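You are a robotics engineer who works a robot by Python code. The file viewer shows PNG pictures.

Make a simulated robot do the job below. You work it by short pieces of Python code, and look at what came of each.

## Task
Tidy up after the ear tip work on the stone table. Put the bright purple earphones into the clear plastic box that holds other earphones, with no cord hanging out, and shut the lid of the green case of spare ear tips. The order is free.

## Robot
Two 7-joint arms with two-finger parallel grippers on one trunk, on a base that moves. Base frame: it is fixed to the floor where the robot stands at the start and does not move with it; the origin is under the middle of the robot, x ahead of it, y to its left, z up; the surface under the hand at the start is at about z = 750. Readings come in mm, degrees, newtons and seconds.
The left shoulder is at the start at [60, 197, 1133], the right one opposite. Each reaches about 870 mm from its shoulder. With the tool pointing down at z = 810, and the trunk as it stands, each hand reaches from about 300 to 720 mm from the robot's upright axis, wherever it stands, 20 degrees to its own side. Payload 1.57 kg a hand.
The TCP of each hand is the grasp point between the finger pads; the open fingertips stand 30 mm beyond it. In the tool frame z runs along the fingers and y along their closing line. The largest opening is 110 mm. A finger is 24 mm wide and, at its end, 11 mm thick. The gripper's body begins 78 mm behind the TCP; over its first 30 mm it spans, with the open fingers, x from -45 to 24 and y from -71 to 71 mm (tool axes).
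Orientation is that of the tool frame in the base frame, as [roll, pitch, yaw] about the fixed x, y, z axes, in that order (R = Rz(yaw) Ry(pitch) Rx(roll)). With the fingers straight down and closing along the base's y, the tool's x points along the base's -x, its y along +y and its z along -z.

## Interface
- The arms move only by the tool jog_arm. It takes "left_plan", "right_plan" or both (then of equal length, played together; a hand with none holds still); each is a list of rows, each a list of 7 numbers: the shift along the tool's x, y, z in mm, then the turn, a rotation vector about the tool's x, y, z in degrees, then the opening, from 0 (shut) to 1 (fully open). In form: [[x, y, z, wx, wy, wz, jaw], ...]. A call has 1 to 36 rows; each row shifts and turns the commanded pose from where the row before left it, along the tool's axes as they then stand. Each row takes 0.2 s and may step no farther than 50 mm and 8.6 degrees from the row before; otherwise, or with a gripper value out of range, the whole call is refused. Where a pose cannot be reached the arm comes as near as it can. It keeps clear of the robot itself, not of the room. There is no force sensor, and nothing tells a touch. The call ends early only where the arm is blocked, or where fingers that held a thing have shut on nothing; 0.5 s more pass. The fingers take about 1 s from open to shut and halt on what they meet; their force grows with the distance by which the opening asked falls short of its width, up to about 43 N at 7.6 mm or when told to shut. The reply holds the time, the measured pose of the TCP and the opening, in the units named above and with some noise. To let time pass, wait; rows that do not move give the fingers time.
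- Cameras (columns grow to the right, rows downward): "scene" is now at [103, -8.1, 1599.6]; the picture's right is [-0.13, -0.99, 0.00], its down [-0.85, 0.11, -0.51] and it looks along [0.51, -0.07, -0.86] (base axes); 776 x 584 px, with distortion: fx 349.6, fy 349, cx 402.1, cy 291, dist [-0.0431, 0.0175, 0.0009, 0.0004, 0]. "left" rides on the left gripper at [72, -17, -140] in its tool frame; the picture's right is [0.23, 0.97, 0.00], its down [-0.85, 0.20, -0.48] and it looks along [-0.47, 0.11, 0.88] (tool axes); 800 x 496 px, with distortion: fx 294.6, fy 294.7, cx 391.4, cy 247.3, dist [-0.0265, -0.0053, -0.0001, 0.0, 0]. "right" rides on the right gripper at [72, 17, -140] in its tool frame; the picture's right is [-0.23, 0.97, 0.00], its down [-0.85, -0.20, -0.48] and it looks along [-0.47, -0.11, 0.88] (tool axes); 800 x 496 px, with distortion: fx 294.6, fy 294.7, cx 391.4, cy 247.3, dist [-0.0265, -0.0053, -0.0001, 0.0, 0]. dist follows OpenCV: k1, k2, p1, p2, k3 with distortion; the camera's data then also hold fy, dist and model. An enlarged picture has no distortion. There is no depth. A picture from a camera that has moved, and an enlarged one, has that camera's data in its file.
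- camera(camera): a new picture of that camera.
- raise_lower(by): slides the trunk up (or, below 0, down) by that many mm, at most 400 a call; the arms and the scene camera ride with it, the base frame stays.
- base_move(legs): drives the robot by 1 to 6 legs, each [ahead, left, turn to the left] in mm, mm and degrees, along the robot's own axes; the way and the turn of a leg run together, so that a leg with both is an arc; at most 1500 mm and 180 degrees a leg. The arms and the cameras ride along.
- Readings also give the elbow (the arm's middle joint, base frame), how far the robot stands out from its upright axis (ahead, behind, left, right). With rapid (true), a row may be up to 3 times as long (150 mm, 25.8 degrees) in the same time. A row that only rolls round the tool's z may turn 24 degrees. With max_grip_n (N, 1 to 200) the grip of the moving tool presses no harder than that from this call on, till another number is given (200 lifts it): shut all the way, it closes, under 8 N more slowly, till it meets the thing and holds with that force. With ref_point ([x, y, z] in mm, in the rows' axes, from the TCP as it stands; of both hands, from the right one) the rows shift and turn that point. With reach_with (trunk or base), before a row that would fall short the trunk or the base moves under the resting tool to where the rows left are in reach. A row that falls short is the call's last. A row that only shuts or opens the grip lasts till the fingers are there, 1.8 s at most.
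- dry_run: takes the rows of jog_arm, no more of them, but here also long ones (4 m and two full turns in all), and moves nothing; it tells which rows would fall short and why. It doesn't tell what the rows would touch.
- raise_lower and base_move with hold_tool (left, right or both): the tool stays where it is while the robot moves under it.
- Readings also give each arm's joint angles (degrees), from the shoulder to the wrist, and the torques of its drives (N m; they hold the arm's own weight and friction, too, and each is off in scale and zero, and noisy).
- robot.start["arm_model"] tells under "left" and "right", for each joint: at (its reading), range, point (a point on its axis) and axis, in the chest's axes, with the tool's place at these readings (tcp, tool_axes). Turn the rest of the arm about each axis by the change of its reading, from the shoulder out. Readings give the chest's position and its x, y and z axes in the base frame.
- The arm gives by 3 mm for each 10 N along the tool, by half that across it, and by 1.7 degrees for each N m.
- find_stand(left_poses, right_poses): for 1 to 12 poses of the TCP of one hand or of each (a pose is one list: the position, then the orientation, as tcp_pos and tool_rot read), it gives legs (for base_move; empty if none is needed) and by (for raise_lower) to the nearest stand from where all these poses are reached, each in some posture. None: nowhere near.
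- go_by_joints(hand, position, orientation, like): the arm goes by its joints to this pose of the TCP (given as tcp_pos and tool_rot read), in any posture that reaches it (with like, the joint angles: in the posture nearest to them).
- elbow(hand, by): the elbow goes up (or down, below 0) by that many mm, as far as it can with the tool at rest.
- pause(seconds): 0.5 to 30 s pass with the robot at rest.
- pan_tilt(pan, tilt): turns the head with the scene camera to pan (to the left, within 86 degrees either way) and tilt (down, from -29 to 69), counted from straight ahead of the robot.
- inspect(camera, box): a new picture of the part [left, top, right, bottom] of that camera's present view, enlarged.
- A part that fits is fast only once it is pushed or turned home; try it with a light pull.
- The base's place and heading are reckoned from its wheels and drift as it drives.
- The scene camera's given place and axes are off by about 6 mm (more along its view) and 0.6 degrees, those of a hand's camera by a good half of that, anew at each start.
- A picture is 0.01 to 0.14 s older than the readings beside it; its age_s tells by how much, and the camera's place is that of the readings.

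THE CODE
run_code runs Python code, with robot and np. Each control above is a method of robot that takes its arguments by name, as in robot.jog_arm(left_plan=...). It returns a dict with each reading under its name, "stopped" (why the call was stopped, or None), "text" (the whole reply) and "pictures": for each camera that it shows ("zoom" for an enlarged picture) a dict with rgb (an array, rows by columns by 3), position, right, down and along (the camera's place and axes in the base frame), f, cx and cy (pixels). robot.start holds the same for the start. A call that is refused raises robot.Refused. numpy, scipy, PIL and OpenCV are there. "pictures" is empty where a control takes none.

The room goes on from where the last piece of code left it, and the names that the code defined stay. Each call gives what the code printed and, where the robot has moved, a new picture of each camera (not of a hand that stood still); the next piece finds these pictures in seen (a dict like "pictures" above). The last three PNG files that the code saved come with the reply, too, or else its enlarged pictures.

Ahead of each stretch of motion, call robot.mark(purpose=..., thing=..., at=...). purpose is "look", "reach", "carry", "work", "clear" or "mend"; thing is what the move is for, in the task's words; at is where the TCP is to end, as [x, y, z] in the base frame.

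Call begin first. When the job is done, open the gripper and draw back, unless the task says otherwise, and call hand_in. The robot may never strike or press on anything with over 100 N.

Request:
begin()

```text
The code runs in /workdir/runs/start0.
time_s: 0.0
left_tcp_pos: [486.3, 308.9, 1064.3]
left_tool_rot: [-179.9, -0.1, -179.9]
left_finger_gap: 110.0
left_joint angles: [11.0, 20.7, -4.7, 94.9, 1.8, 64.4, -16.2]
left_joint torques: [-1.45, -13.57, 1.35, -6.27, 0.16, 0.17, -0.2]
left_elbow: [201.0, 225.4, 1409.1]
right_tcp_pos: [373.0, -77.7, 1059.7]
right_tool_rot: [-180.0, -0.1, 180.0]
right_finger_gap: 110.0
right_joint angles: [-19.6, 3.2, 1.3, 119.5, -0.1, 57.2, 20.9]
right_joint torques: [0.1, -7.57, -0.04, -6.5, 0.01, 0.01, -0.01]
right_elbow: [111.1, -179.7, 1441.0]
trunk travel left (down, up): [-628.0, 362.0]
robot x, y, heading: [3.7, 1.4, 0.0]
stands out: [532.0, 289.0, 380.0, 282.0]
chest position: [1.5, 1.8, 1132.7]
chest axes: [[1.0, 0.0, -0.0018], [0.0, 1.0, -0.0007], [0.0018, 0.0007, 1.0]]
head pan, tilt: [-7.5, 59.1]
at 0 s; pictures: scene, right, left
```

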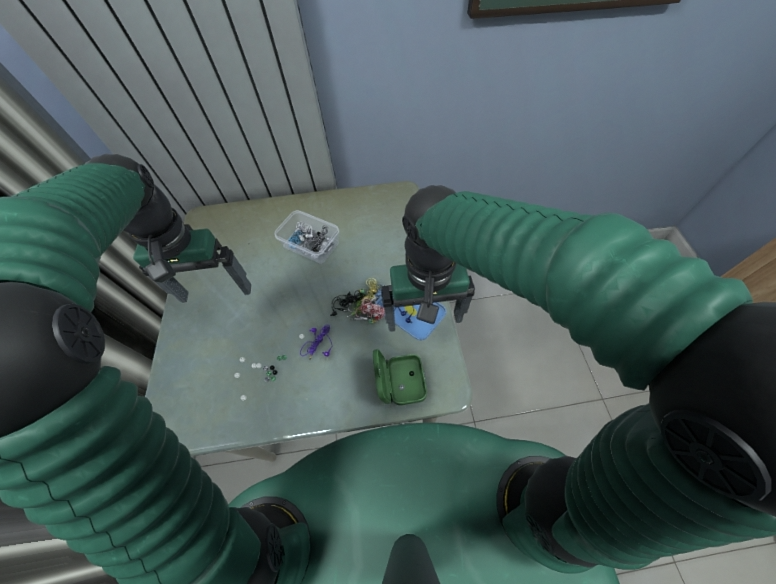

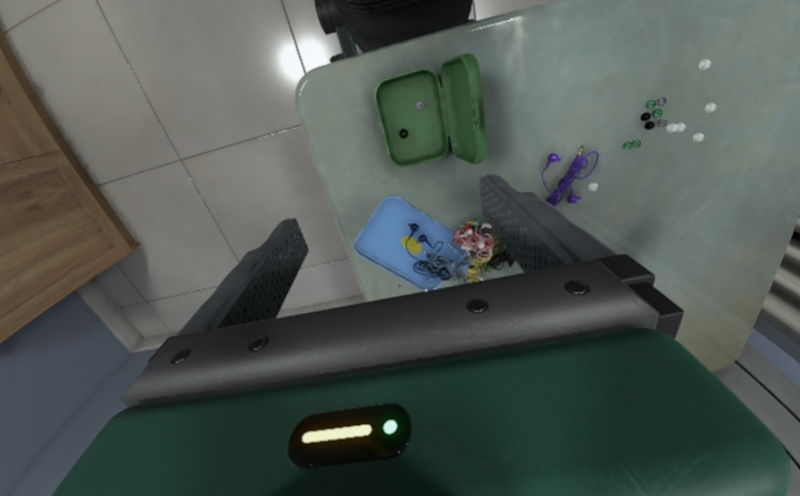

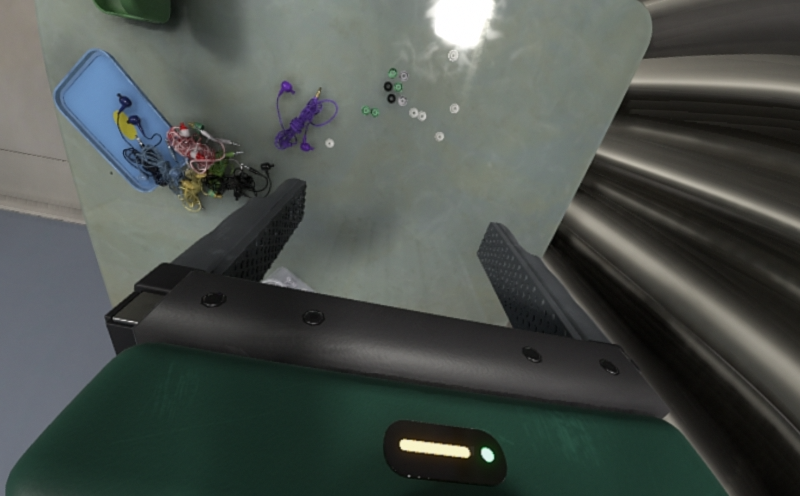

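```python
import cv2, json
from PIL import Image
print(robot.start.keys())
for k,v in robot.start['pictures'].items():
    print(k, {a:(b if a!='rgb' else b.shape) for a,b in v.items()})
print(robot.start['arm_model'])
z1=robot.inspect(camera='scene', box=[260,190,460,340])
z2=robot.inspect(camera='scene', box=[280,310,360,370])
z3=robot.inspect(camera='scene', box=[350,335,450,410])
print({a:(b if a!='rgb' else b.shape) for a,b in z1['pictures']['zoom'].items()})
```

```text
dict_keys(['stopped', 'text', 'time_s', 'left_tcp_pos', 'left_tool_rot', 'left_finger_gap', 'left_joint angles', 'left_joint torques', 'left_elbow', 'right_tcp_pos', 'right_tool_rot', 'right_finger_gap', 'right_joint angles', 'right_joint torques', 'right_elbow', 'trunk travel left (down, up)', 'robot x, y, heading', 'stands out', 'chest position', 'chest axes', 'head pan, tilt', 'pictures', 'arm_model'])
scene {'position': array([ 103. ,   -8.1, 1599.6]), 'right': array([-1.304e-01, -9.915e-01,  9.000e-04]), 'down': array([-0.8517,  0.1115, -0.5119]), 'along': array([ 0.5075, -0.0675, -0.859 ]), 'f': 349.6, 'cx': 402.1, 'cy': 291.0, 'fy': 349.0, 'dist': array([-0.0431,  0.0175,  0.0009,  0.0004,  0.    ]), 'model': 'radial', 'age_s': 0.04, 'rgb': (584, 776, 3)}
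right {'position': array([ 301.2,  -61.8, 1200.6]), 'right': array([ 0.2292,  0.9733, -0.    ]), 'down': array([ 0.8547, -0.2013,  0.4785]), 'along': array([ 0.4658, -0.1097, -0.878 ]), 'f': 294.6, 'cx': 391.4, 'cy': 247.3, 'fy': 294.7, 'dist': array([-0.0265, -0.0053, -0.0001,  0.    ,  0.    ]), 'model': 'radial', 'age_s': 0.037, 'rgb': (496, 800, 3)}
left {'position': array([ 413.8,  292.9, 1203.8]), 'right': array([-2.275e-01,  9.737e-01,  2.000e-04]), 'down': array([0.8553, 0.1997, 0.4782]), 'along': array([ 0.4656,  0.109 , -0.8782]), 'f': 294.6, 'cx': 391.4, 'cy': 247.3, 'fy': 294.7, 'dist': array([-0.0265, -0.0053, -0.0001,  0.    ,  0.    ]), 'model': 'radial', 'age_s': 0.038, 'rgb': (496, 800, 3)}
{'left': {'at': [11.01, 20.69, -4.66, 94.89, 1.83, 64.44, -16.15], 'range': [[-129.0, 129.0], [-18.0, 155.0], [-147.0, 147.0], [2.0, 147.0], [-164.0, 164.0], [-115.0, 115.0], [-172.0, 172.0]], 'point': [[58.1, 196.5, -98.8], [57.9, 196.4, 1.2], [90.1, 202.6, 88.4], [197.1, 226.3, 279.6], [297.9, 254.4, 269.1], [480.5, 307.2, 178.9], [480.6, 307.3, 108.9]], 'axis': [[-0.0018, -0.0007, 1.0], [-0.191, 0.9816, 0.0003], [-0.3451, -0.0669, -0.9362], [-0.265, 0.9638, 0.0289], [-0.8677, -0.2514, 0.4289], [-0.2783, 0.9605, 0.0], [-0.0027, -0.0008, 1.0]], 'slides': [False, False, False, False, False, False, False], 'tcp': [481.1, 307.4, -64.1], 'tool_axes': [[-1.0, -0.0001, -0.0027], [-0.0001, 1.0, 0.0008], [0.0027, 0.0008, -1.0]]}, 'right': {'at': [-19.58, 3.22, 1.28, 119.5, -0.1, 57.24, 20.91], 'range': [[-129.0, 129.0], [-18.0, 155.0], [-147.0, 147.0], [2.0, 147.0], [-164.0, 164.0], [-115.0, 115.0], [-172.0, 172.0]], 'point': [[58.1, -197.9, -99.1], [57.9, -198.0, 0.9], [62.7, -196.3, 94.0], [106.9, -179.7, 309.2], [202.7, -143.2, 285.7], [368.3, -80.0, 172.4], [368.5, -79.9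, 102.4]], 'axis': [[0.0018, 0.0007, -1.0], [-0.335, 0.9422, 0.0], [0.0511, 0.0181, 0.9985], [-0.356, 0.9345, 0.0012], [0.787, 0.3005, -0.5389], [-0.3568, 0.9342, -0.0002], [0.0026, 0.0008, -1.0]], 'slides': [False, False, False, False, False, False, False], 'tcp': [368.9, -79.8, -70.6], 'tool_axes': [[-1.0, 0.0, -0.0026], [0.0, 1.0, 0.0008], [0.0026, 0.0008, -1.0]]}}
{'position': array([ 103. ,   -8.1, 1599.6]), 'right': array([-1.304e-01, -9.915e-01,  9.000e-04]), 'down': array([-0.8517,  0.1115, -0.5119]), 'along': array([ 0.5075, -0.0675, -0.859 ]), 'f': 1343.9, 'cx': 552.2, 'cy': 393.4, 'age_s': 0.04, 'rgb': (584, 776, 3)}
at 0 s; pictures: 002_zoom.png, 003_zoom.png, 004_zoom.png
```

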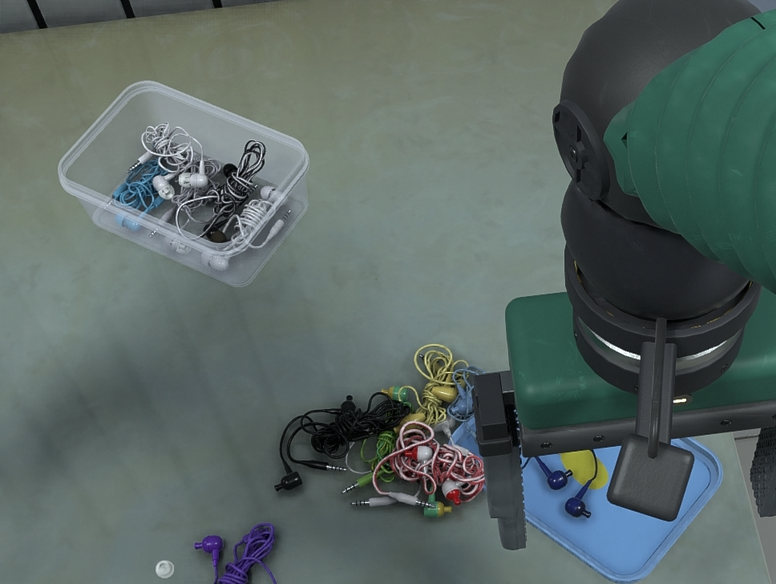

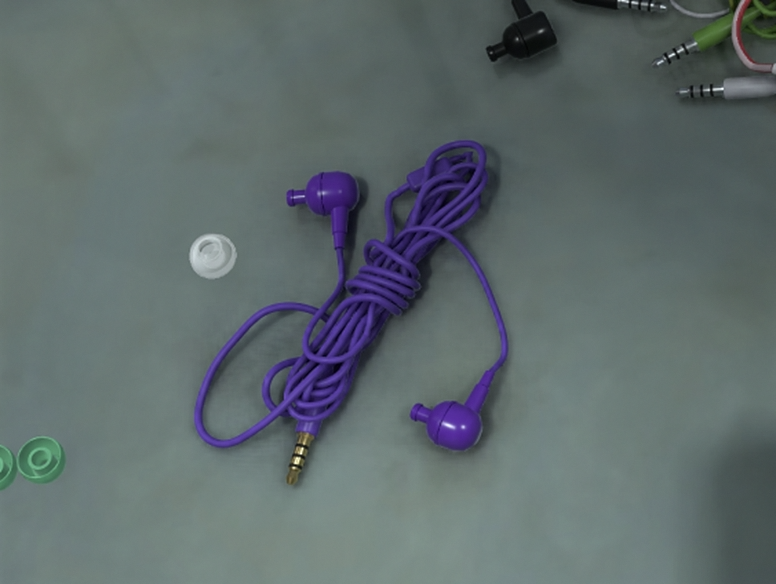

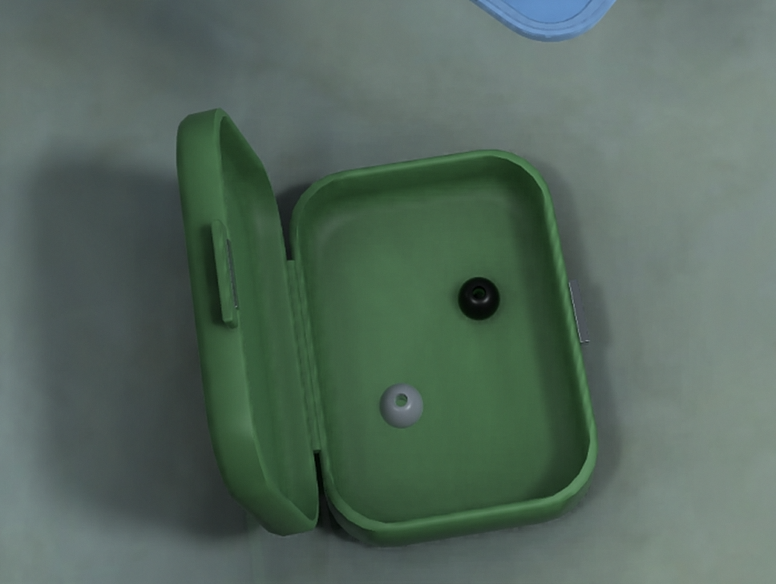

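```python
Z={}
Z['s_pur']=z2['pictures']['zoom']; Z['s_case']=z3['pictures']['zoom']
Z['r_case']=robot.inspect(camera='right', box=[340,45,540,175])['pictures']['zoom']
Z['r_pur']=robot.inspect(camera='right', box=[510,135,640,215])['pictures']['zoom']
Z['l_pur']=robot.inspect(camera='left', box=[240,75,370,160])['pictures']['zoom']
for k,v in Z.items(): print(k, {a:(b if a!='rgb' else b.shape) for a,b in v.items()})
```

```text
s_pur {'position': array([ 103. ,   -8.1, 1599.6]), 'right': array([-1.304e-01, -9.915e-01,  9.000e-04]), 'down': array([-0.8517,  0.1115, -0.5119]), 'along': array([ 0.5075, -0.0675, -0.859 ]), 'f': 3356.1, 'cx': 1180.0, 'cy': -181.8, 'age_s': 0.04, 'rgb': (584, 776, 3)}
s_case {'position': array([ 103. ,   -8.1, 1599.6]), 'right': array([-1.304e-01, -9.915e-01,  9.000e-04]), 'down': array([-0.8517,  0.1115, -0.5119]), 'along': array([ 0.5075, -0.0675, -0.859 ]), 'f': 2696.4, 'cx': 404.5, 'cy': -340.0, 'age_s': 0.04, 'rgb': (584, 776, 3)}
r_case {'position': array([ 301.2,  -61.8, 1200.6]), 'right': array([ 0.2292,  0.9733, -0.    ]), 'down': array([ 0.8547, -0.2013,  0.4785]), 'along': array([ 0.4658, -0.1097, -0.878 ]), 'f': 1092.6, 'cx': 214.6, 'cy': 767.7, 'age_s': 0.037, 'rgb': (499, 800, 3)}
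r_pur {'position': array([ 301.2,  -61.8, 1200.6]), 'right': array([ 0.2292,  0.9733, -0.    ]), 'down': array([ 0.8547, -0.2013,  0.4785]), 'along': array([ 0.4658, -0.1097, -0.878 ]), 'f': 1724.7, 'cx': -697.8, 'cy': 682.6, 'age_s': 0.037, 'rgb': (499, 800, 3)}
l_pur {'position': array([ 413.8,  292.9, 1203.8]), 'right': array([-2.275e-01,  9.737e-01,  2.000e-04]), 'down': array([0.8553, 0.1997, 0.4782]), 'along': array([ 0.4656,  0.109 , -0.8782]), 'f': 1669.6, 'cx': 897.7, 'cy': 994.9, 'age_s': 0.038, 'rgb': (499, 800, 3)}
at 0 s; pictures: 005_zoom.png, 006_zoom.png, 007_zoom.png
```

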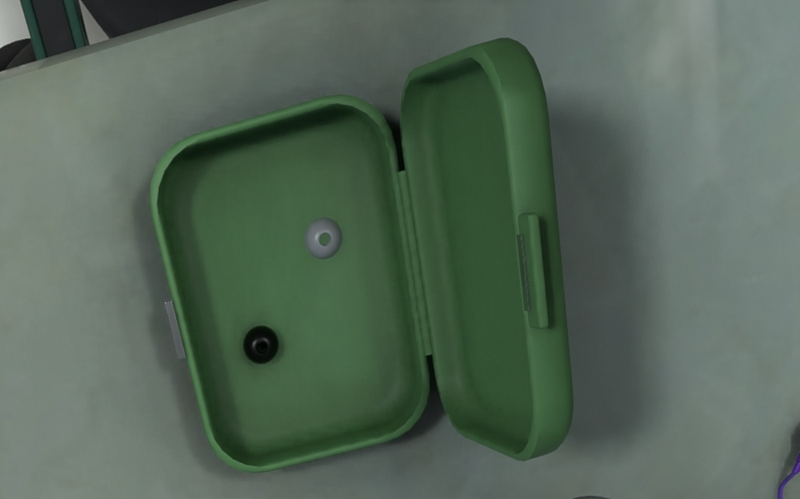

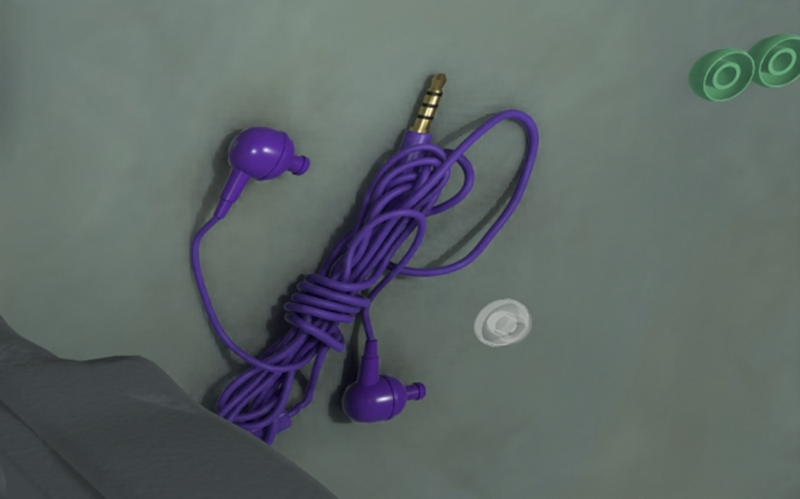

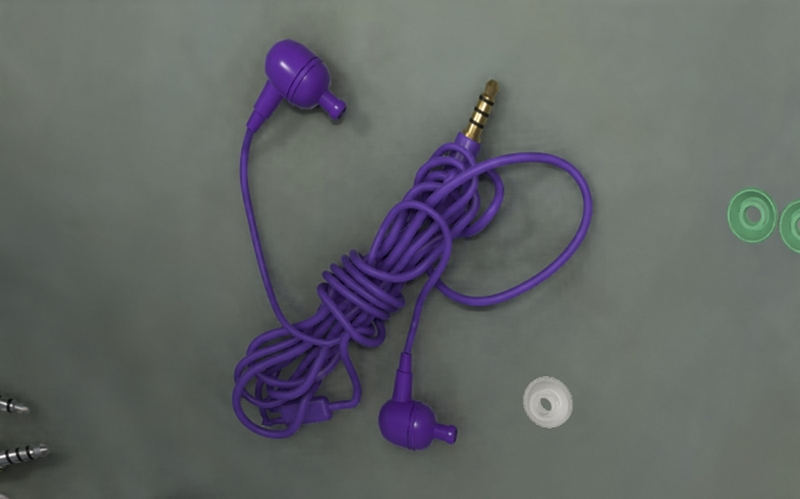

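```python
from scipy.spatial.transform import Rotation as Rot
def ray(P,u,v):
    fx=P['f']; fy=P.get('fy',fx)
    if 'dist' in P and P['dist'] is not None:
        K=np.array([[fx,0,P['cx']],[0,fy,P['cy']],[0,0,1.]])
        x,y=cv2.undistortPoints(np.array([[[u,v]]],float),K,np.array(P['dist'],float))[0,0]
    else:
        x=(u-P['cx'])/fx; y=(v-P['cy'])/fy
    d=np.array(P['along'])+x*np.array(P['right'])+y*np.array(P['down'])
    return np.array(P['position'],float), d/np.linalg.norm(d)
def tri(*obs):
    A=np.zeros((3,3)); b=np.zeros(3); rs=[]
    for P,u,v in obs:
        o,d=ray(P,u,v); M=np.eye(3)-np.outer(d,d); A+=M; b+=M@o; rs.append((o,M))
    p=np.linalg.solve(A,b)
    return p.round(1), [round(float(np.linalg.norm(M@(p-o))),1) for o,M in rs]
def onz(P,u,v,z):
    o,d=ray(P,u,v); return (o+d*(z-o[2])/d[2]).round(1)
def proj(P,p):
    q=np.array(p,float)-P['position']; x=q@P['right']/(q@P['along']); y=q@P['down']/(q@P['along'])
    if 'dist' in P:
        k1,k2,p1,p2,k3=P['dist']; r2=x*x+y*y; s=1+k1*r2+k2*r2*r2
        x,y=x*s+2*p1*x*y+p2*(r2+2*x*x), y*s+p1*(r2+2*y*y)+2*p2*x*y
    return np.array([P['cx']+P['f']*x,P['cy']+P.get('fy',P['f'])*y])
S,R,L=Z['s_pur'],Z['r_pur'],Z['l_pur']
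pts={'jack':((292,483),(441,75),(493,82)),
'budA':((456,425),(259,153),(297,73)),
'budB':((332,193),(374,397),(407,424)),
'knot':((382,279),(325,304),(360,292)),
'wtip':((213,256),(502,322),(547,402)),
'gtip':((41,460),(722,75),(752,215)),
'nozA':((413,410),(307,166),(340,113)),
'nozB':((288,198),(424,391),(455,434))}
for k,(a,b,c) in pts.items():
    print(k,'SRL',tri((S,*a),(R,*b),(L,*c)),'RL',tri((R,*b),(L,*c)),'SL',tri((S,*a),(L,*c)),'SR',tri((S,*a),(R,*b)))
S,R=Z['s_case'],Z['r_case']
for k,(a,b) in {'black':((478,296),(261,345)),'grey':((402,400),(324,239)),'hingeFar':((292,261),(428,355)),'hingeNear':((318,450),(403,171)),'catchFar':((571,283),(180,358)),'catchNear':((586,343),(166,303)),'tabFar':((218,221),(541,327)),'tabNear':((231,325),(529,214)),'stripFar':((229,239),(527,311)),'stripNear':((238,309),(520,235))}.items():
    print(k,tri((S,*a),(R,*b)))
```

```text
jack SRL (array([436. , 193.8, 746.5]), [9.1, 5.8, 4.3]) RL (array([436.1, 198.5, 750.1]), [1.2, 1.2]) SL (array([439.1, 191.4, 726.2]), [3.9, 3.9]) SR (array([423.6, 177.2, 783.7]), [3.4, 3.4])
budA SRL (array([444.8, 149.1, 749. ]), [8.2, 5.5, 3.8]) RL (array([444.6, 153.6, 752.5]), [1.1, 1.1]) SL (array([447.7, 145.5, 732.1]), [3.5, 3.5]) SR (array([431. , 134.6, 789. ]), [2.9, 2.9])
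budB SRL (array([519.1, 181.9, 748. ]), [8.3, 5.6, 3.5]) RL (array([518.9, 186.1, 751.9]), [1.0, 1.0]) SL (array([525.8, 179.1, 725.6]), [2.0, 2.0]) SR (array([499.5, 165.1, 788.7]), [2.2, 2.2])
knot SRL (array([489.8, 167.8, 748.8]), [7.7, 5.0, 3.4]) RL (array([489.4, 171.8, 752. ]), [0.8, 0.8]) SL (array([494.5, 164.8, 730.6]), [2.8, 2.8]) SR (array([473.2, 152.5, 787.7]), [1.8, 1.8])
wtip SRL (array([506.1, 215.8, 744.8]), [8.9, 5.7, 4.2]) RL (array([506.2, 220.1, 748.5]), [1.4, 1.4]) SL (array([513.1, 214.4, 719.3]), [2.7, 2.7]) SR (array([488.7, 197.5, 783.2]), [2.8, 2.8])
gtip SRL (array([450. , 259.3, 750.8]), [9.6, 5.6, 5.2]) RL (array([450.5, 264.1, 753.8]), [1.6, 1.6]) SL (array([454.5, 259.8, 725.8]), [4.5, 4.5]) SR (array([438.3, 240.3, 783.7]), [3.6, 3.6])
nozA SRL (array([450.5, 160.2, 750.5]), [8.3, 5.6, 3.6]) RL (array([450.4, 164.7, 754.2]), [0.9, 0.9]) SL (array([453.8, 156.8, 732.3]), [3.1, 3.1]) SR (array([436.2, 145.1, 789.9]), [2.9, 2.9])
nozB SRL (array([519. , 194.2, 749.2]), [8.8, 5.9, 4.0]) RL (array([518.9, 198.5, 753.2]), [1.7, 1.7]) SL (array([525.9, 191.9, 724.8]), [2.4, 2.4]) SR (array([499.7, 176.4, 789.7]), [2.8, 2.8])
black (array([356.1, -61.4, 786.5]), [3.7, 3.7])
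grey (array([327.1, -33.8, 789.1]), [4.0, 4.0])
hingeFar (array([368. ,  -6.6, 809.6]), [3.6, 3.6])
hingeNear (array([312.2,  -6.9, 804. ]), [4.3, 4.3])
catchFar (array([353.7, -90. , 792.4]), [3.2, 3.2])
catchNear (array([335.3, -91.1, 790.9]), [3.8, 3.8])
tabFar (array([353.1,  11.3, 894.5]), [2.8, 2.8])
tabNear (array([326.2,  11.5, 888.7]), [3.4, 3.4])
stripFar (array([349.1,   9. , 890.3]), [2.8, 2.8])
stripNear (array([330.7,   9.1, 887.4]), [3.3, 3.3])
at 0 s; pictures: none, as the robot has not moved
```

```python
Z['s_tips']=robot.inspect(camera='scene', box=[220,345,300,405])['pictures']['zoom']
Z['r_tips']=robot.inspect(camera='right', box=[590,50,750,155])['pictures']['zoom']
Z['l_tips']=robot.inspect(camera='left', box=[335,45,495,148])['pictures']['zoom']
```

```text
at 0 s; pictures: 008_zoom.png, 009_zoom.png, 010_zoom.png
```

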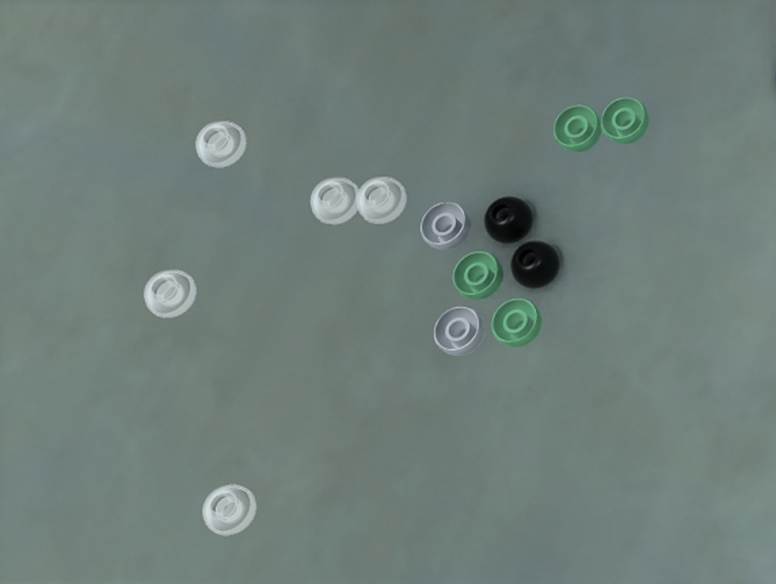

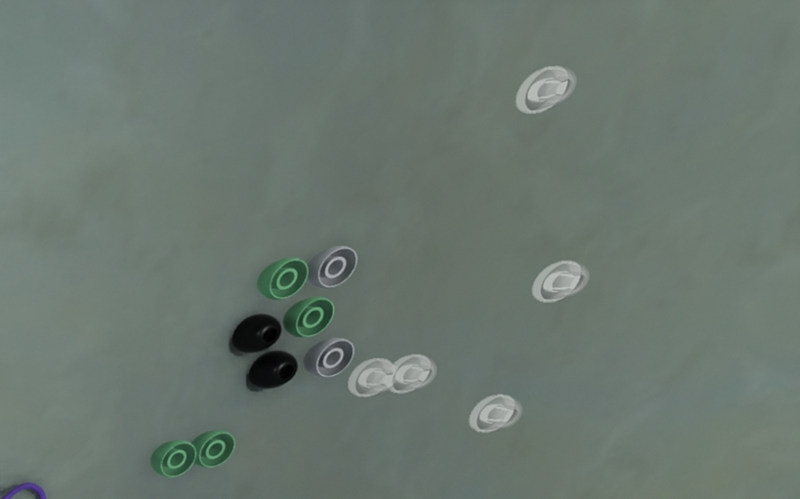

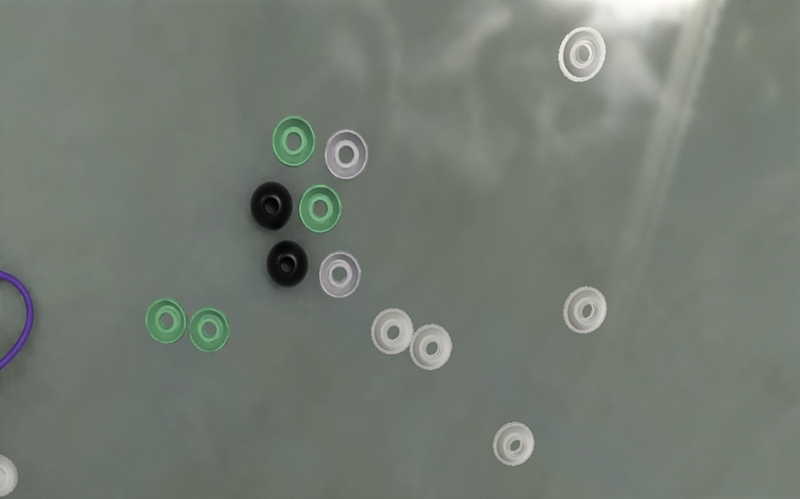

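```python
Z['s_blue']=robot.inspect(camera='scene', box=[325,265,455,350])['pictures']['zoom']
Z['r_blue']=robot.inspect(camera='right', box=[345,185,525,300])['pictures']['zoom']
Z['l_blue']=robot.inspect(camera='left', box=[40,40,290,215])['pictures']['zoom']
```

```text
at 0 s; pictures: 011_zoom.png, 012_zoom.png, 013_zoom.png
```

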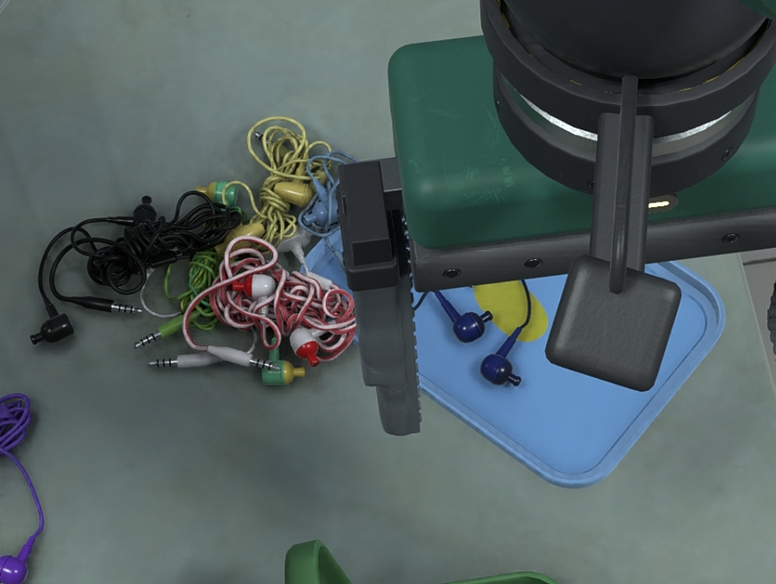

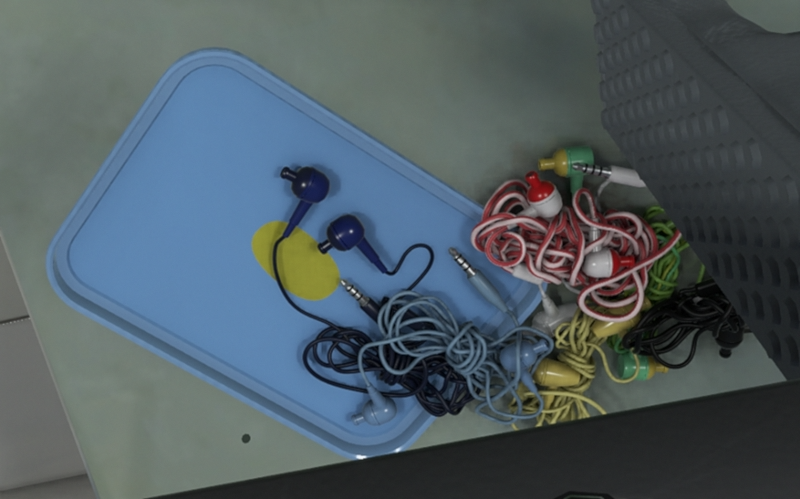

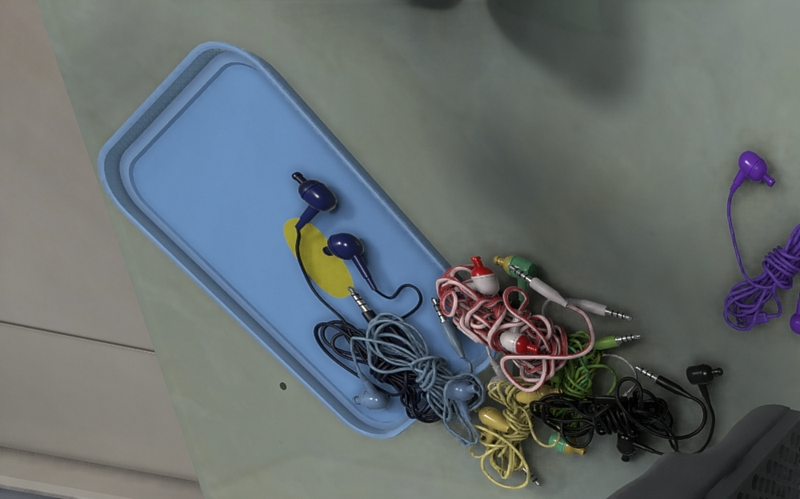

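```python
Z['s_box']=robot.inspect(camera='scene', box=[262,202,352,270])['pictures']['zoom']
Z['s_lh']=robot.inspect(camera='scene', box=[125,215,265,320])['pictures']['zoom']
Z['s_rh']=robot.inspect(camera='scene', box=[370,250,490,340])['pictures']['zoom']
```

```text
at 0 s; pictures: 014_zoom.png, 015_zoom.png, 016_zoom.png
```

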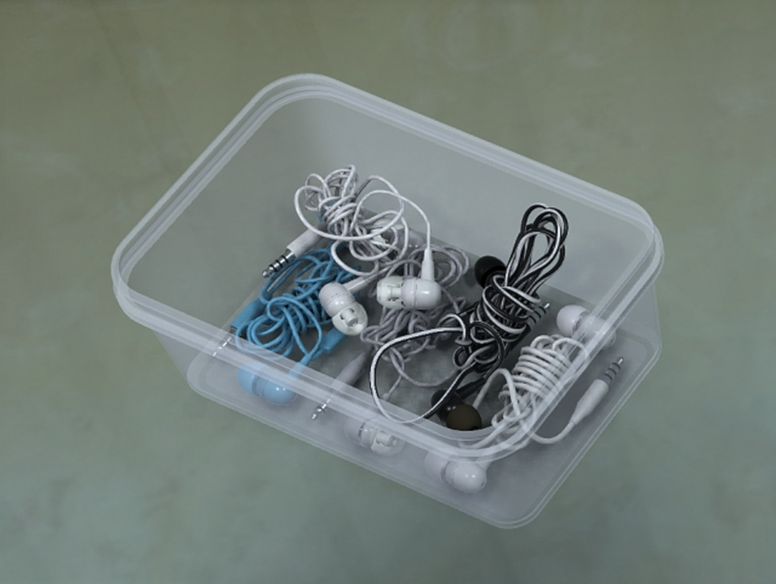

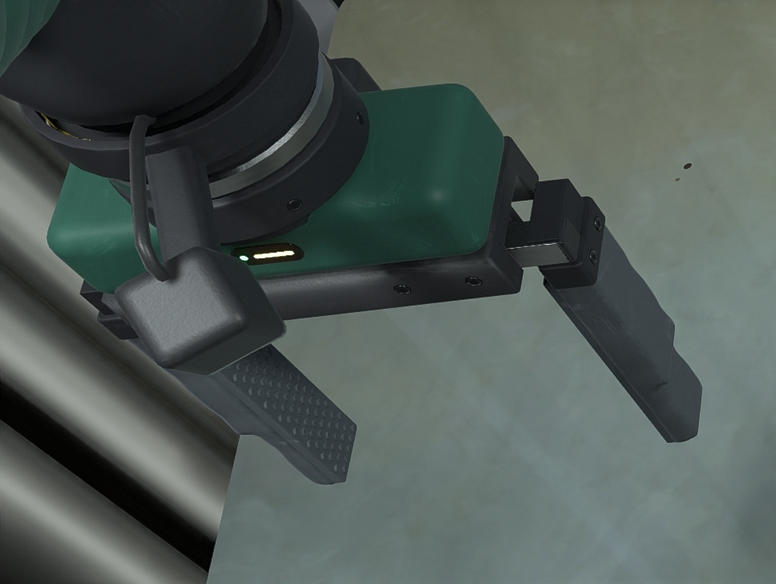

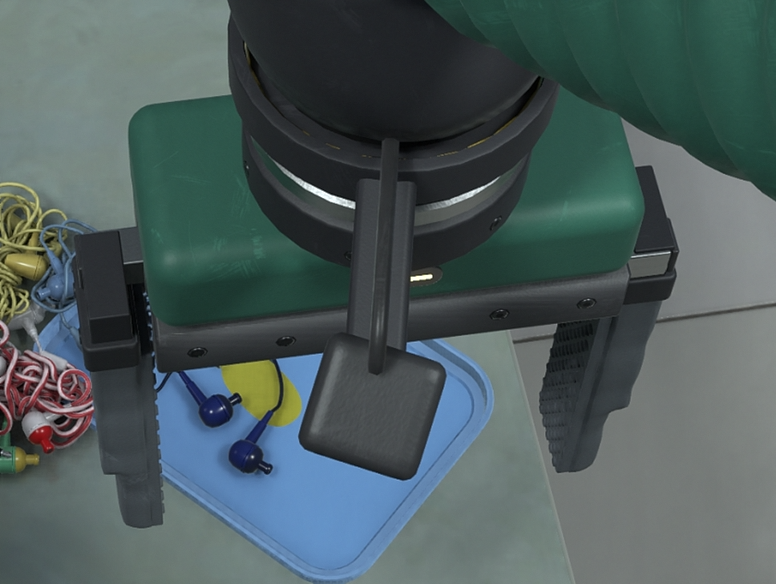

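```python
from scipy.optimize import least_squares
# observations: name -> list of (camname, picture, u, v)
OBS={}
def add(n,*o): OBS.setdefault(n,[]).extend(o)
for k,(a,b,c) in pts.items():
    if k in('knot',): continue
    add(k,('s',Z['s_pur'],*a),('r',Z['r_pur'],*b),('l',Z['l_pur'],*c))
for k,(a,b,c) in {'t1':((228,508),(547,89),(582,54)),'t2':((168,292),(562,281),(585,310)),'t3':((219,142),(497,413),(514,444)),'g1':((624,118),(176,459),(165,320)),'g2':((576,126),(216,449),(209,329)),'g3':((477,274),(312,317),(320,208)),'g4':((516,321),(286,278),(293,140)),'v1':((457,330),(336,266),(346,153)),'v2':((443,223),(332,357),(340,274))}.items():
    add(k,('s',Z['s_tips'],*a),('r',Z['r_tips'],*b),('l',Z['l_tips'],*c))
for k,(a,b,c) in {'nb1':((496,369),(311,184),(317,195)),'nb2':((468,326),(345,232),(345,246)),'nn1':((519,382),(282,172),(295,175)),'yn':((304,372),(540,165),(495,260)),'rn':((315,364),(530,175),(476,258))}.items():
    add(k,('s',Z['s_blue'],*a),('r',Z['r_blue'],*b),('l',Z['l_blue'],*c))
add('spot',('r',Z['r_blue'],246,438),('l',Z['l_blue'],283,386))
add('wj',('s',Z['s_blue'],149,364),('l',Z['l_blue'],632,318))
add('gj',('s',Z['s_blue'],134,347),('l',Z['l_blue'],640,336))
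for k,(a,b) in {'black':((478,294),(261,345)),'grey':((402,400),(324,239)),'hingeFar':((292,261),(428,355)),'hingeNear':((318,450),(403,171)),'catchFar':((571,283),(180,358)),'catchNear':((587,343),(166,303)),'stripFar':((229,239),(527,311)),'stripNear':((238,309),(520,235))}.items():
    add(k,('s',Z['s_case'],*a),('r',Z['r_case'],*b))
CAL={c:np.zeros(6) for c in 'srl'}
def fix(P,c,cal=None):
    x=(cal or CAL)[c]
    M=np.stack([P['right'],P['down'],P['along']],1)
    M2=M@Rot.from_rotvec(np.radians(x[3:])).as_matrix()
    Q=dict(P); Q['position']=P['position']+M@x[:3]; Q['right'],Q['down'],Q['along']=M2.T
    return Q
KNOWN=[]  # (cam, pic, u, v, point, sigma mm)
def tool(r,h):
    return np.array(r[h+'_tcp_pos'],float), Rot.from_euler('xyz',r[h+'_tool_rot'],degrees=True).as_matrix()
pl,Rl=tool(robot.start,'left'); pr,Rr=tool(robot.start,'right')
for nm,P,p,Rm in (('l',Z['s_lh'],pl,Rl),('r',Z['s_rh'],pr,Rr)):
    for y in (-66,-55,55,66):
        print(nm,y,[proj(P,p+Rm@np.array([x,y,30])).round(0) for x in (-12,12)])
def BA(OBS,KNOWN,verbose=True):
    names=list(OBS)
    p0=np.concatenate([np.zeros(18)]+[tri(*[(P,u,v) for c,P,u,v in OBS[n]])[0] for n in names])
    def res(x):
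        cal={c:x[6*i:6*i+6] for i,c in enumerate('srl')}
        r=[cal['s']/np.array([4,4,7,.5,.5,.5]),cal['r']/np.array([2.3,2.3,4,.28,.28,.28]),cal['l']/np.array([2.3,2.3,4,.28,.28,.28])]
        cache={}
        for i,n in enumerate(names):
            p=x[18+3*i:21+3*i]
            for c,P,u,v in OBS[n]:
                if id(P) not in cache: cache[id(P)]=fix(P,c,cal)
                r.append((proj(cache[id(P)],p)-[u,v])/2.0)
        for c,P,u,v,p,s in KNOWN:
            r.append((proj(fix(P,c,cal),p)-[u,v])/s)
        return np.concatenate(r)
    o=least_squares(res,p0,loss='soft_l1')
    cal={c:o.x[6*i:6*i+6] for i,c in enumerate('srl')}
    PT={n:o.x[18+3*i:21+3*i] for i,n in enumerate(names)}
    if verbose:
        print('cost',o.cost,len(o.fun))
        for c in cal: print(c,cal[c].round(2))
        for n in names: print(n,PT[n].round(1))
    return cal,PT
CAL,PT=BA(OBS,KNOWN)
for nm,P,p,Rm in (('l',Z['s_lh'],pl,Rl),('r',Z['s_rh'],pr,Rr)):
    for y in (-66,-55,55,66):
        print(nm,y,[proj(fix(P,'s'),p+Rm@np.array([x,y,30])).round(0) for x in (-12,12)])
```

```text
l -66 [array([674., 368.]), array([667., 424.])]
l -55 [array([643., 371.]), array([636., 428.])]
l 55 [array([326., 406.]), array([312., 464.])]
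l 66 [array([294., 409.]), array([280., 468.])]
r -66 [array([549., 394.]), array([566., 470.])]
r -55 [array([511., 399.]), array([528., 474.])]
r 55 [array([126., 444.]), array([136., 521.])]
r 66 [array([ 87., 448.]), array([ 96., 526.])]
cost 8.036725696049995 188
s [ -2.52  -0.3  -13.65   0.07  -0.37   0.51]
r [ 0.25 -0.16  1.56  0.02  0.25 -0.36]
l [-1.02 -0.23  0.06  0.04 -0.23  0.1 ]
jack [434.5 197.1 753.1]
budA [443.  152.5 756.2]
budB [516.3 184.9 756.4]
wtip [503.7 218.7 752.6]
gtip [448.7 262.4 756.6]
nozA [448.7 163.6 757.7]
nozB [516.3 197.1 757.4]
t1 [358.5 360.8 753. ]
t2 [418.4 382.2 753. ]
t3 [458.9 372.9 753.1]
g1 [448.6 262.2 757.9]
g2 [448.  275.1 758.1]
g3 [410.5 299.6 757.3]
g4 [396.1 288.4 757.7]
v1 [395.8 303.6 757.8]
v2 [425.5 309.2 757.3]
nb1 [507.6 -68.7 759.7]
nb2 [530.8 -59.4 759.5]
nn1 [500.3 -78.4 759.1]
yn [520.2  17.5 756.6]
rn [519.8  12.1 764. ]
spot [ 624.4 -118.6  749.9]
wj [536.1  88.1 752. ]
gj [544.2  94.  755.4]
black [361.  -56.7 764.8]
grey [330.9 -27.8 764.1]
hingeFar [375.8   1.4 777.8]
hingeNear [3.153e+02 4.000e-01 7.790e+02]
catchFar [357.6 -86.3 773.8]
catchNear [338.2 -87.6 773. ]
stripFar [355.3  17.6 864.8]
stripNear [335.2  17.4 863.8]
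l -66 [array([712., 379.]), array([706., 435.])]
l -55 [array([681., 383.]), array([675., 438.])]
l 55 [array([373., 419.]), array([361., 476.])]
l 66 [array([342., 423.]), array([330., 480.])]
r -66 [array([566., 392.]), array([584., 466.])]
r -55 [array([529., 397.]), array([547., 471.])]
r 55 [array([153., 444.]), array([163., 520.])]
r 66 [array([115., 449.]), array([124., 525.])]
at 0 s; pictures: none, as the robot has not moved
```

```python
KNOWN=[('s',Z['s_lh'],683,439,pl+Rl@np.array([12,-60.5,30]),5),('s',Z['s_lh'],333,483,pl+Rl@np.array([12,60.5,30]),5),
       ('s',Z['s_rh'],143,526,pr+Rr@np.array([12,60.5,30]),5),('s',Z['s_rh'],572,470,pr+Rr@np.array([12,-60.5,30]),5)]
CAL,PT=BA(OBS,KNOWN)
def sd_rr(q,a,b,r):
    d=np.abs(q)-[a-r,b-r]
    return np.linalg.norm(np.maximum(d,0))+min(max(d),0)-r
def rr(a,b,r,n=8):
    out=[]
    for i,(sx,sy) in enumerate(((1,1),(-1,1),(-1,-1),(1,-1))):
        for t in np.linspace(0,np.pi/2,n)+i*np.pi/2:
            out.append([sx*(a-r)+r*np.cos(t),sy*(b-r)+r*np.sin(t)])
    return np.array(out)
def R2(t): t=np.radians(t); return np.array([[np.cos(t),-np.sin(t)],[np.sin(t),np.cos(t)]])
Pb=fix(Z['s_box'],'s')
rim=[(112,265),(130,235),(200,156),(262,92),(305,73),(345,83),(480,139),(620,197),(652,222),(655,250),(600,335),(530,432),(495,452),(455,449),(300,380),(140,308),(116,287)]
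bot=[(187,378),(200,396),(330,455),(480,521),(510,528),(535,515),(600,435),(655,365),(661,345)]
def res(x):
    cx,cy,th,H,a,b,r,t,r2=x
    o=[sd_rr(R2(-th)@(onz(Pb,u,v,750+H)[:2]-[cx,cy]),a,b,r) for u,v in rim]
    o+=[sd_rr(R2(-th)@(onz(Pb,u,v,750)[:2]-[cx,cy]),a-t,b-t,r2) for u,v in bot]
    return o
def onz(P,u,v,z):
    o,d=ray(P,u,v); return (o+d*(z-o[2])/d[2])
o=least_squares(res,[760,180,55,60,80,55,15,8,10]); print(o.x.round(1),np.round(o.fun,1)); BOX=o.x
np.set_printoptions(suppress=True,precision=1)
S,R,L=fix(Z['s_pur'],'s'),fix(Z['r_pur'],'r'),fix(Z['l_pur'],'l')
print('knot',tri((S,382,279),(R,325,304),(L,360,292)))
print('far end',tri((S,470,143),(L,262,435)))
print('loop',tri((S,205,436),(R,528,118),(L,570,168)))
print('splitter',tri((S,415,180),(L,322,409)))
print('upper loop',tri((S,318,360),(R,415,213),(L,410,204)))
for u,v in ((320,295),(400,295),(352,252),(362,345),(330,268),(388,322)):
    print(onz(L,u,v,758))
```

```text
cost 8.886501816904978 196
s [-2.5  -0.44 -7.14  0.07 -0.39  0.62]
r [ 0.95  0.02  2.81 -0.02  0.26 -0.25]
l [-3.55 -0.5   0.81  0.06 -0.36  0.17]
jack [434.7 194.9 757.2]
budA [443.1 150.8 760.3]
budB [515.7 182.7 760.6]
wtip [503.3 216.2 756.8]
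gtip [448.9 259.6 760.8]
nozA [448.7 161.8 761.8]
nozB [515.6 194.9 761.6]
t1 [359.9 357.  757.2]
t2 [419.2 378.1 757.3]
t3 [459.2 368.8 757.5]
g1 [448.8 259.3 762.1]
g2 [448.3 272.1 762.2]
g3 [411.2 296.4 761.4]
g4 [396.9 285.4 761.8]
v1 [396.7 300.3 761.9]
v2 [426.1 305.9 761.4]
nb1 [506.4 -68.1 764.2]
nb2 [529.3 -58.9 764. ]
nn1 [499.1 -77.6 763.6]
yn [519.1  17.2 761. ]
rn [518.7  11.8 768.3]
spot [ 621.7 -117.5  754.7]
wj [535.   86.9 756.4]
gj [543.   92.8 759.7]
black [361.7 -56.  768.6]
grey [332.  -27.3 767.9]
hingeFar [376.4   1.4 781.6]
hingeNear [3.165e+02 5.000e-01 7.827e+02]
catchFar [358.3 -85.2 777.5]
catchNear [339.1 -86.5 776.7]
stripFar [356.1  17.4 867.8]
stripNear [336.2  17.2 866.9]
[820.5 192.9  54.4  57.9  85.6  58.7  -2.6   7.4  16. ] [-2.5  0.5  1.4  0.5 -1.3  1.4  1.5  1.6 -3.  -2.3  1.8  4.1 -1.6  0.3
  0.5  0.4 -3.2  0.1  0.9  0.8 -0.   0.7 -0.8 -0.8 -0.7 -0.2]
knot (array([487.1, 169. , 761. ]), [0.9, 1.0, 0.1])
far end (array([528. , 145.4, 756.3]), [0.0, 0.0])
loop (array([449.1, 215.7, 760.7]), [1.1, 0.8, 0.6])
splitter (array([517.7, 160.5, 758.1]), [0.1, 0.1])
upper loop (array([462.5, 183. , 772.9]), [1.4, 0.4, 1.2])
[490.5 158.4 758. ]
[486.1 177.7 758. ]
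[478.9 165.5 758. ]
[499.9 169.4 758. ]
[483.7 160.4 758. ]
[493.  175.3 758. ]
at 0 s; pictures: none, as the robot has not moved
```

```python
S0=fix(robot.start['pictures']['scene'],'s'); R0=fix(robot.start['pictures']['right'],'r'); L0=fix(robot.start['pictures']['left'],'l')
for uv in ((195,451),(300,433),(465,408),(410,181),(190,208),(150,390)): print(uv,onz(S0,*uv,752))
for uv in ((305,72),(450,28),(540,3),(745,360)): print(uv,onz(R0,*uv,752))
print(robot.find_stand(left_poses=[[487,169,785,180,0,152],[812,190,830,180,0,-126]])['text'])
print(robot.find_stand(left_poses=[[812,190,830,180,0,-126],[812,190,930,180,0,-126]])['text'])
a=robot.inspect(camera='scene', box=[170,380,500,520])
b=robot.inspect(camera='right', box=[280,0,520,100])
c=robot.inspect(camera='left', box=[230,240,340,310])
```

```text
(195, 451) [252.8 459.9 752. ]
(300, 433) [261.1 220.3 752. ]
(465, 408) [ 264.3 -169.6  752. ]
(410, 181) [1051.6 -155.   752. ]
(190, 208) [1038.2  606.   752. ]
(150, 390) [411.5 596.5 752. ]
(305, 72) [ 258.8 -166.8  752. ]
(450, 28) [253.8  25.6 752. ]
(540, 3) [251.1 136.8 752. ]
(745, 360) [1028.  639.  752.]
legs: [[525.0, -450.0, 0.0]]
by: 0.0
legs: [[525.0, -450.0, 0.0]]
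by: 0.0
at 0 s; pictures: scene, 019_zoom.png, 020_zoom.png, 021_zoom.png
```

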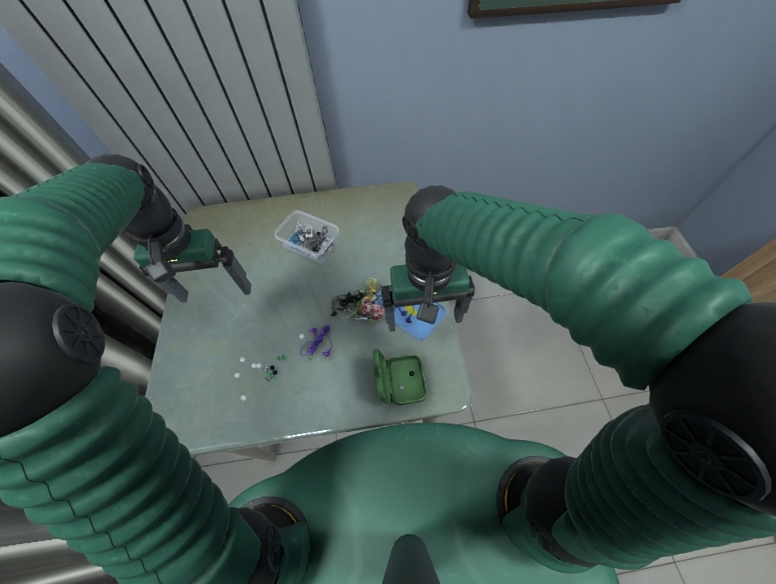

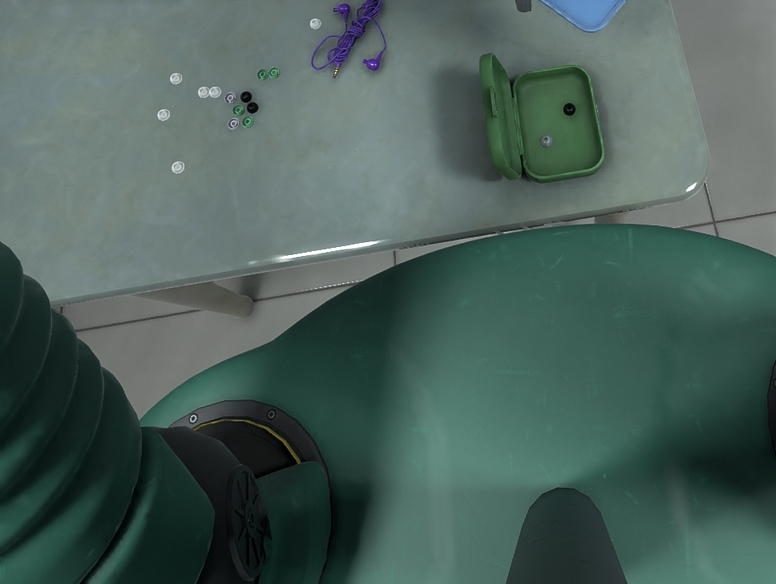

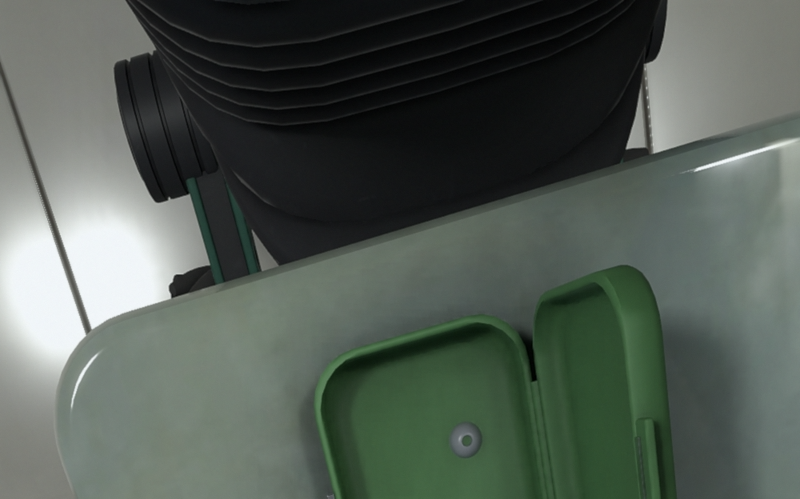

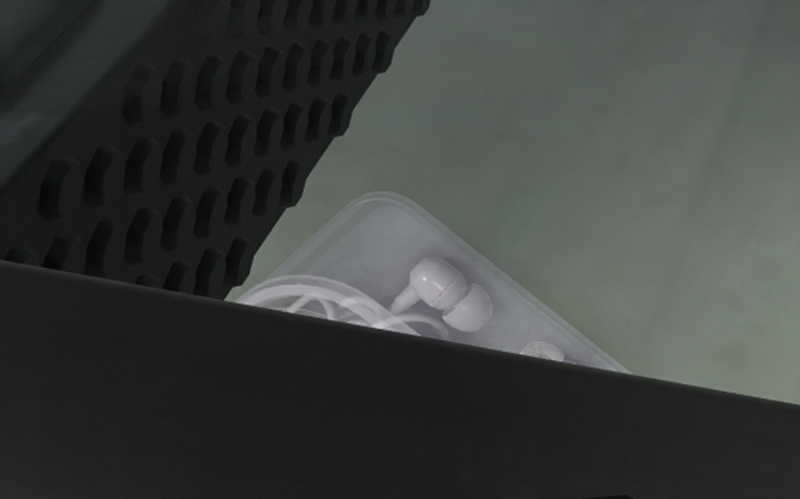

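```python
Z['l_box']=c['pictures']['zoom']
Lb=fix(Z['l_box'],'l'); Pb=fix(Z['s_box'],'s')
print('bud',tri((Pb,466,477),(Lb,436,281)))
print('bot corner',tri((Pb,508,528),(Lb,380,191)))
print('rim corner',tri((Pb,482,456),(Lb,300,280)))
# outline of the earphones
L=fix(Z['l_pur'],'l'); im=L['rgb'].astype(int)
m=((im[...,2]-im[...,1])>25)
vs,us=np.nonzero(m)
hull=cv2.convexHull(np.stack([us,vs],1).astype(np.int32))[:,0]
EP=np.array([onz(L,u,v,760)[:2] for u,v in list(hull)+[(493,80)]])
knot=np.array([487.1,169.])
for turn in (20,30,40,50,60,70,82):
    q=(R2(turn-54.4)@(EP-knot).T).T
    print(turn,'heading',turn-28,'extent',q.max(0)-q.min(0),'mid',(q.max(0)+q.min(0))/2)
def Rtool(head,tilt):
    # fingers lean by tilt from straight down toward azimuth head; closing line level
    return (Rot.from_euler('z',head,degrees=True)*Rot.from_euler('y',-tilt,degrees=True)*Rot.from_euler('xyz',[180,0,180],degrees=True)).as_matrix()
def eul(Rm): return Rot.from_matrix(Rm).as_euler('xyz',degrees=True)
def row(p0,R0_,p1,R1,j): return list(map(float,R0_.T@(np.array(p1)-p0)))+list(map(float,Rot.from_matrix(R0_.T@R1).as_rotvec(degrees=True)))+[float(j)]
sh=np.array([60,198,1133.])
for head in (10,20,30,40):
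    for tilt in (35,40,45,50,55):
        Rm=Rtool(head,tilt); 
        out=[]
        for zz in (795,890):
            g=np.array([815,190,zz]); p=g-Rm[:,2]*22; w=p-Rm[:,2]*243; out.append(round(np.linalg.norm(w-sh)))
        print(head,tilt,out,end=' | ')
    print()
```

```text
bud (array([754.2, 175.5, 762.9]), [0.4, 0.4])
bot corner (array([728.4, 160.7, 764.8]), [0.4, 0.4])
rim corner (array([721.1, 158.9, 815.1]), [0.1, 0.1])
20 heading -8 extent [ 93.8 107. ] mid [-7.   8.9]
30 heading 2 extent [ 93.5 103.1] mid [-8.   9.8]
40 heading 12 extent [91.8 96.7] mid [-8.3 10.6]
50 heading 22 extent [90.6 87.7] mid [-6.8 11.1]
60 heading 32 extent [97.3 82.3] mid [-6.5  8.6]
70 heading 42 extent [102.8  80.2] mid [-6.6  3.2]
82 heading 54 extent [105.8  80.8] mid [-6.2 -3.5]
10 35 [618, 607] | 10 40 [604, 590] | 10 45 [591, 575] | 10 50 [581, 561] | 10 55 [574, 551] | 
20 35 [627, 616] | 20 40 [614, 600] | 20 45 [603, 586] | 20 50 [594, 574] | 20 55 [587, 565] | 
30 35 [641, 630] | 30 40 [629, 616] | 30 45 [620, 604] | 30 50 [613, 594] | 30 55 [608, 586] | 
40 35 [658, 648] | 40 40 [650, 637] | 40 45 [643, 627] | 40 50 [638, 620] | 40 55 [635, 614] |
at 0 s; pictures: none, as the robot has not moved
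```

```python
rimL=[(226,297),(260,281),(305,273),(350,286),(400,322)]
def res(x):
    cx,cy,th,H,a,b,r=x
    o=[sd_rr(R2(-th)@(onz(Pb,u,v,H)[:2]-[cx,cy]),a,b,r) for u,v in rim]
    o+=[sd_rr(R2(-th)@(onz(Lb,u,v,H)[:2]-[cx,cy]),a,b,r) for u,v in rimL]
    return o
o=least_squares(res,[810,190,55,812,80,55,15]); print(o.x.round(1),np.round(o.fun,1)); BOX=o.x
def draw(P,polys,name=None):
    im=np.ascontiguousarray(P['rgb']).copy()
    for pts_,col in polys:
        uv=np.array([proj(P,p) for p in pts_])
        if len(uv)==1: cv2.circle(im,tuple(map(int,uv[0].round())),3,col,1)
        else: cv2.polylines(im,[(uv*16).round().astype(np.int32)],True,col,1,cv2.LINE_AA,4)
    if name: Image.fromarray(im).save(name)
    return im
def ring(cx,cy,th,z,a,b,r): return [np.r_[R2(th)@q+[cx,cy],z] for q in rr(a,b,r)]
B=BOX
draw(Pb,[(ring(*B),(255,0,0)),(ring(B[0],B[1],B[2],754,B[4]-8,B[5]-8,10),(255,255,0))],'box.png')
G=np.array([5.8,0,27.3])
def pose_g(g,Rm): return np.array(g,float)-Rm@G,Rm
for head,tilt in ((30,45),(30,50),(25,45)):
    ps=[(pl,Rl),pose_g([487,169,762],Rtool(-28,38)),pose_g([487,169,880],Rtool(-28,38)),pose_g([815,190,890],Rtool(head,tilt)),pose_g([815,190,795],Rtool(head,tilt))]
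    rows=[row(*ps[i],*ps[i+1],0.3) for i in range(len(ps)-1)]
    print(head,tilt,robot.dry_run(left_plan=rows)['text'])
    print(robot.find_stand(left_poses=[list(map(float,np.r_[p,eul(Rm)])) for p,Rm in ps[1:]])['text'])
```

```text
[813.4 190.7  53.  814.   87.3  60.   23.3] [-1.  -1.2  0.7  0.9  1.6 -1.   0.4  2.  -0.7 -3.8 -2.2  1.1  0.2 -3.
 -2.3 -0.8 -1.1  1.4  1.3  2.8  2.6  2.1]
30 45 every row is in reach
legs: [[75.0, -150.0, 0.0], [0.0, 0.0, -15.0]]
by: 0.0
30 50 every row is in reach
legs: [[75.0, -75.0, 0.0]]
by: -100.0
25 45 every row is in reach
legs: [[75.0, -150.0, 0.0], [0.0, 0.0, -15.0]]
by: 0.0
at 0 s; pictures: scene, box.png
```

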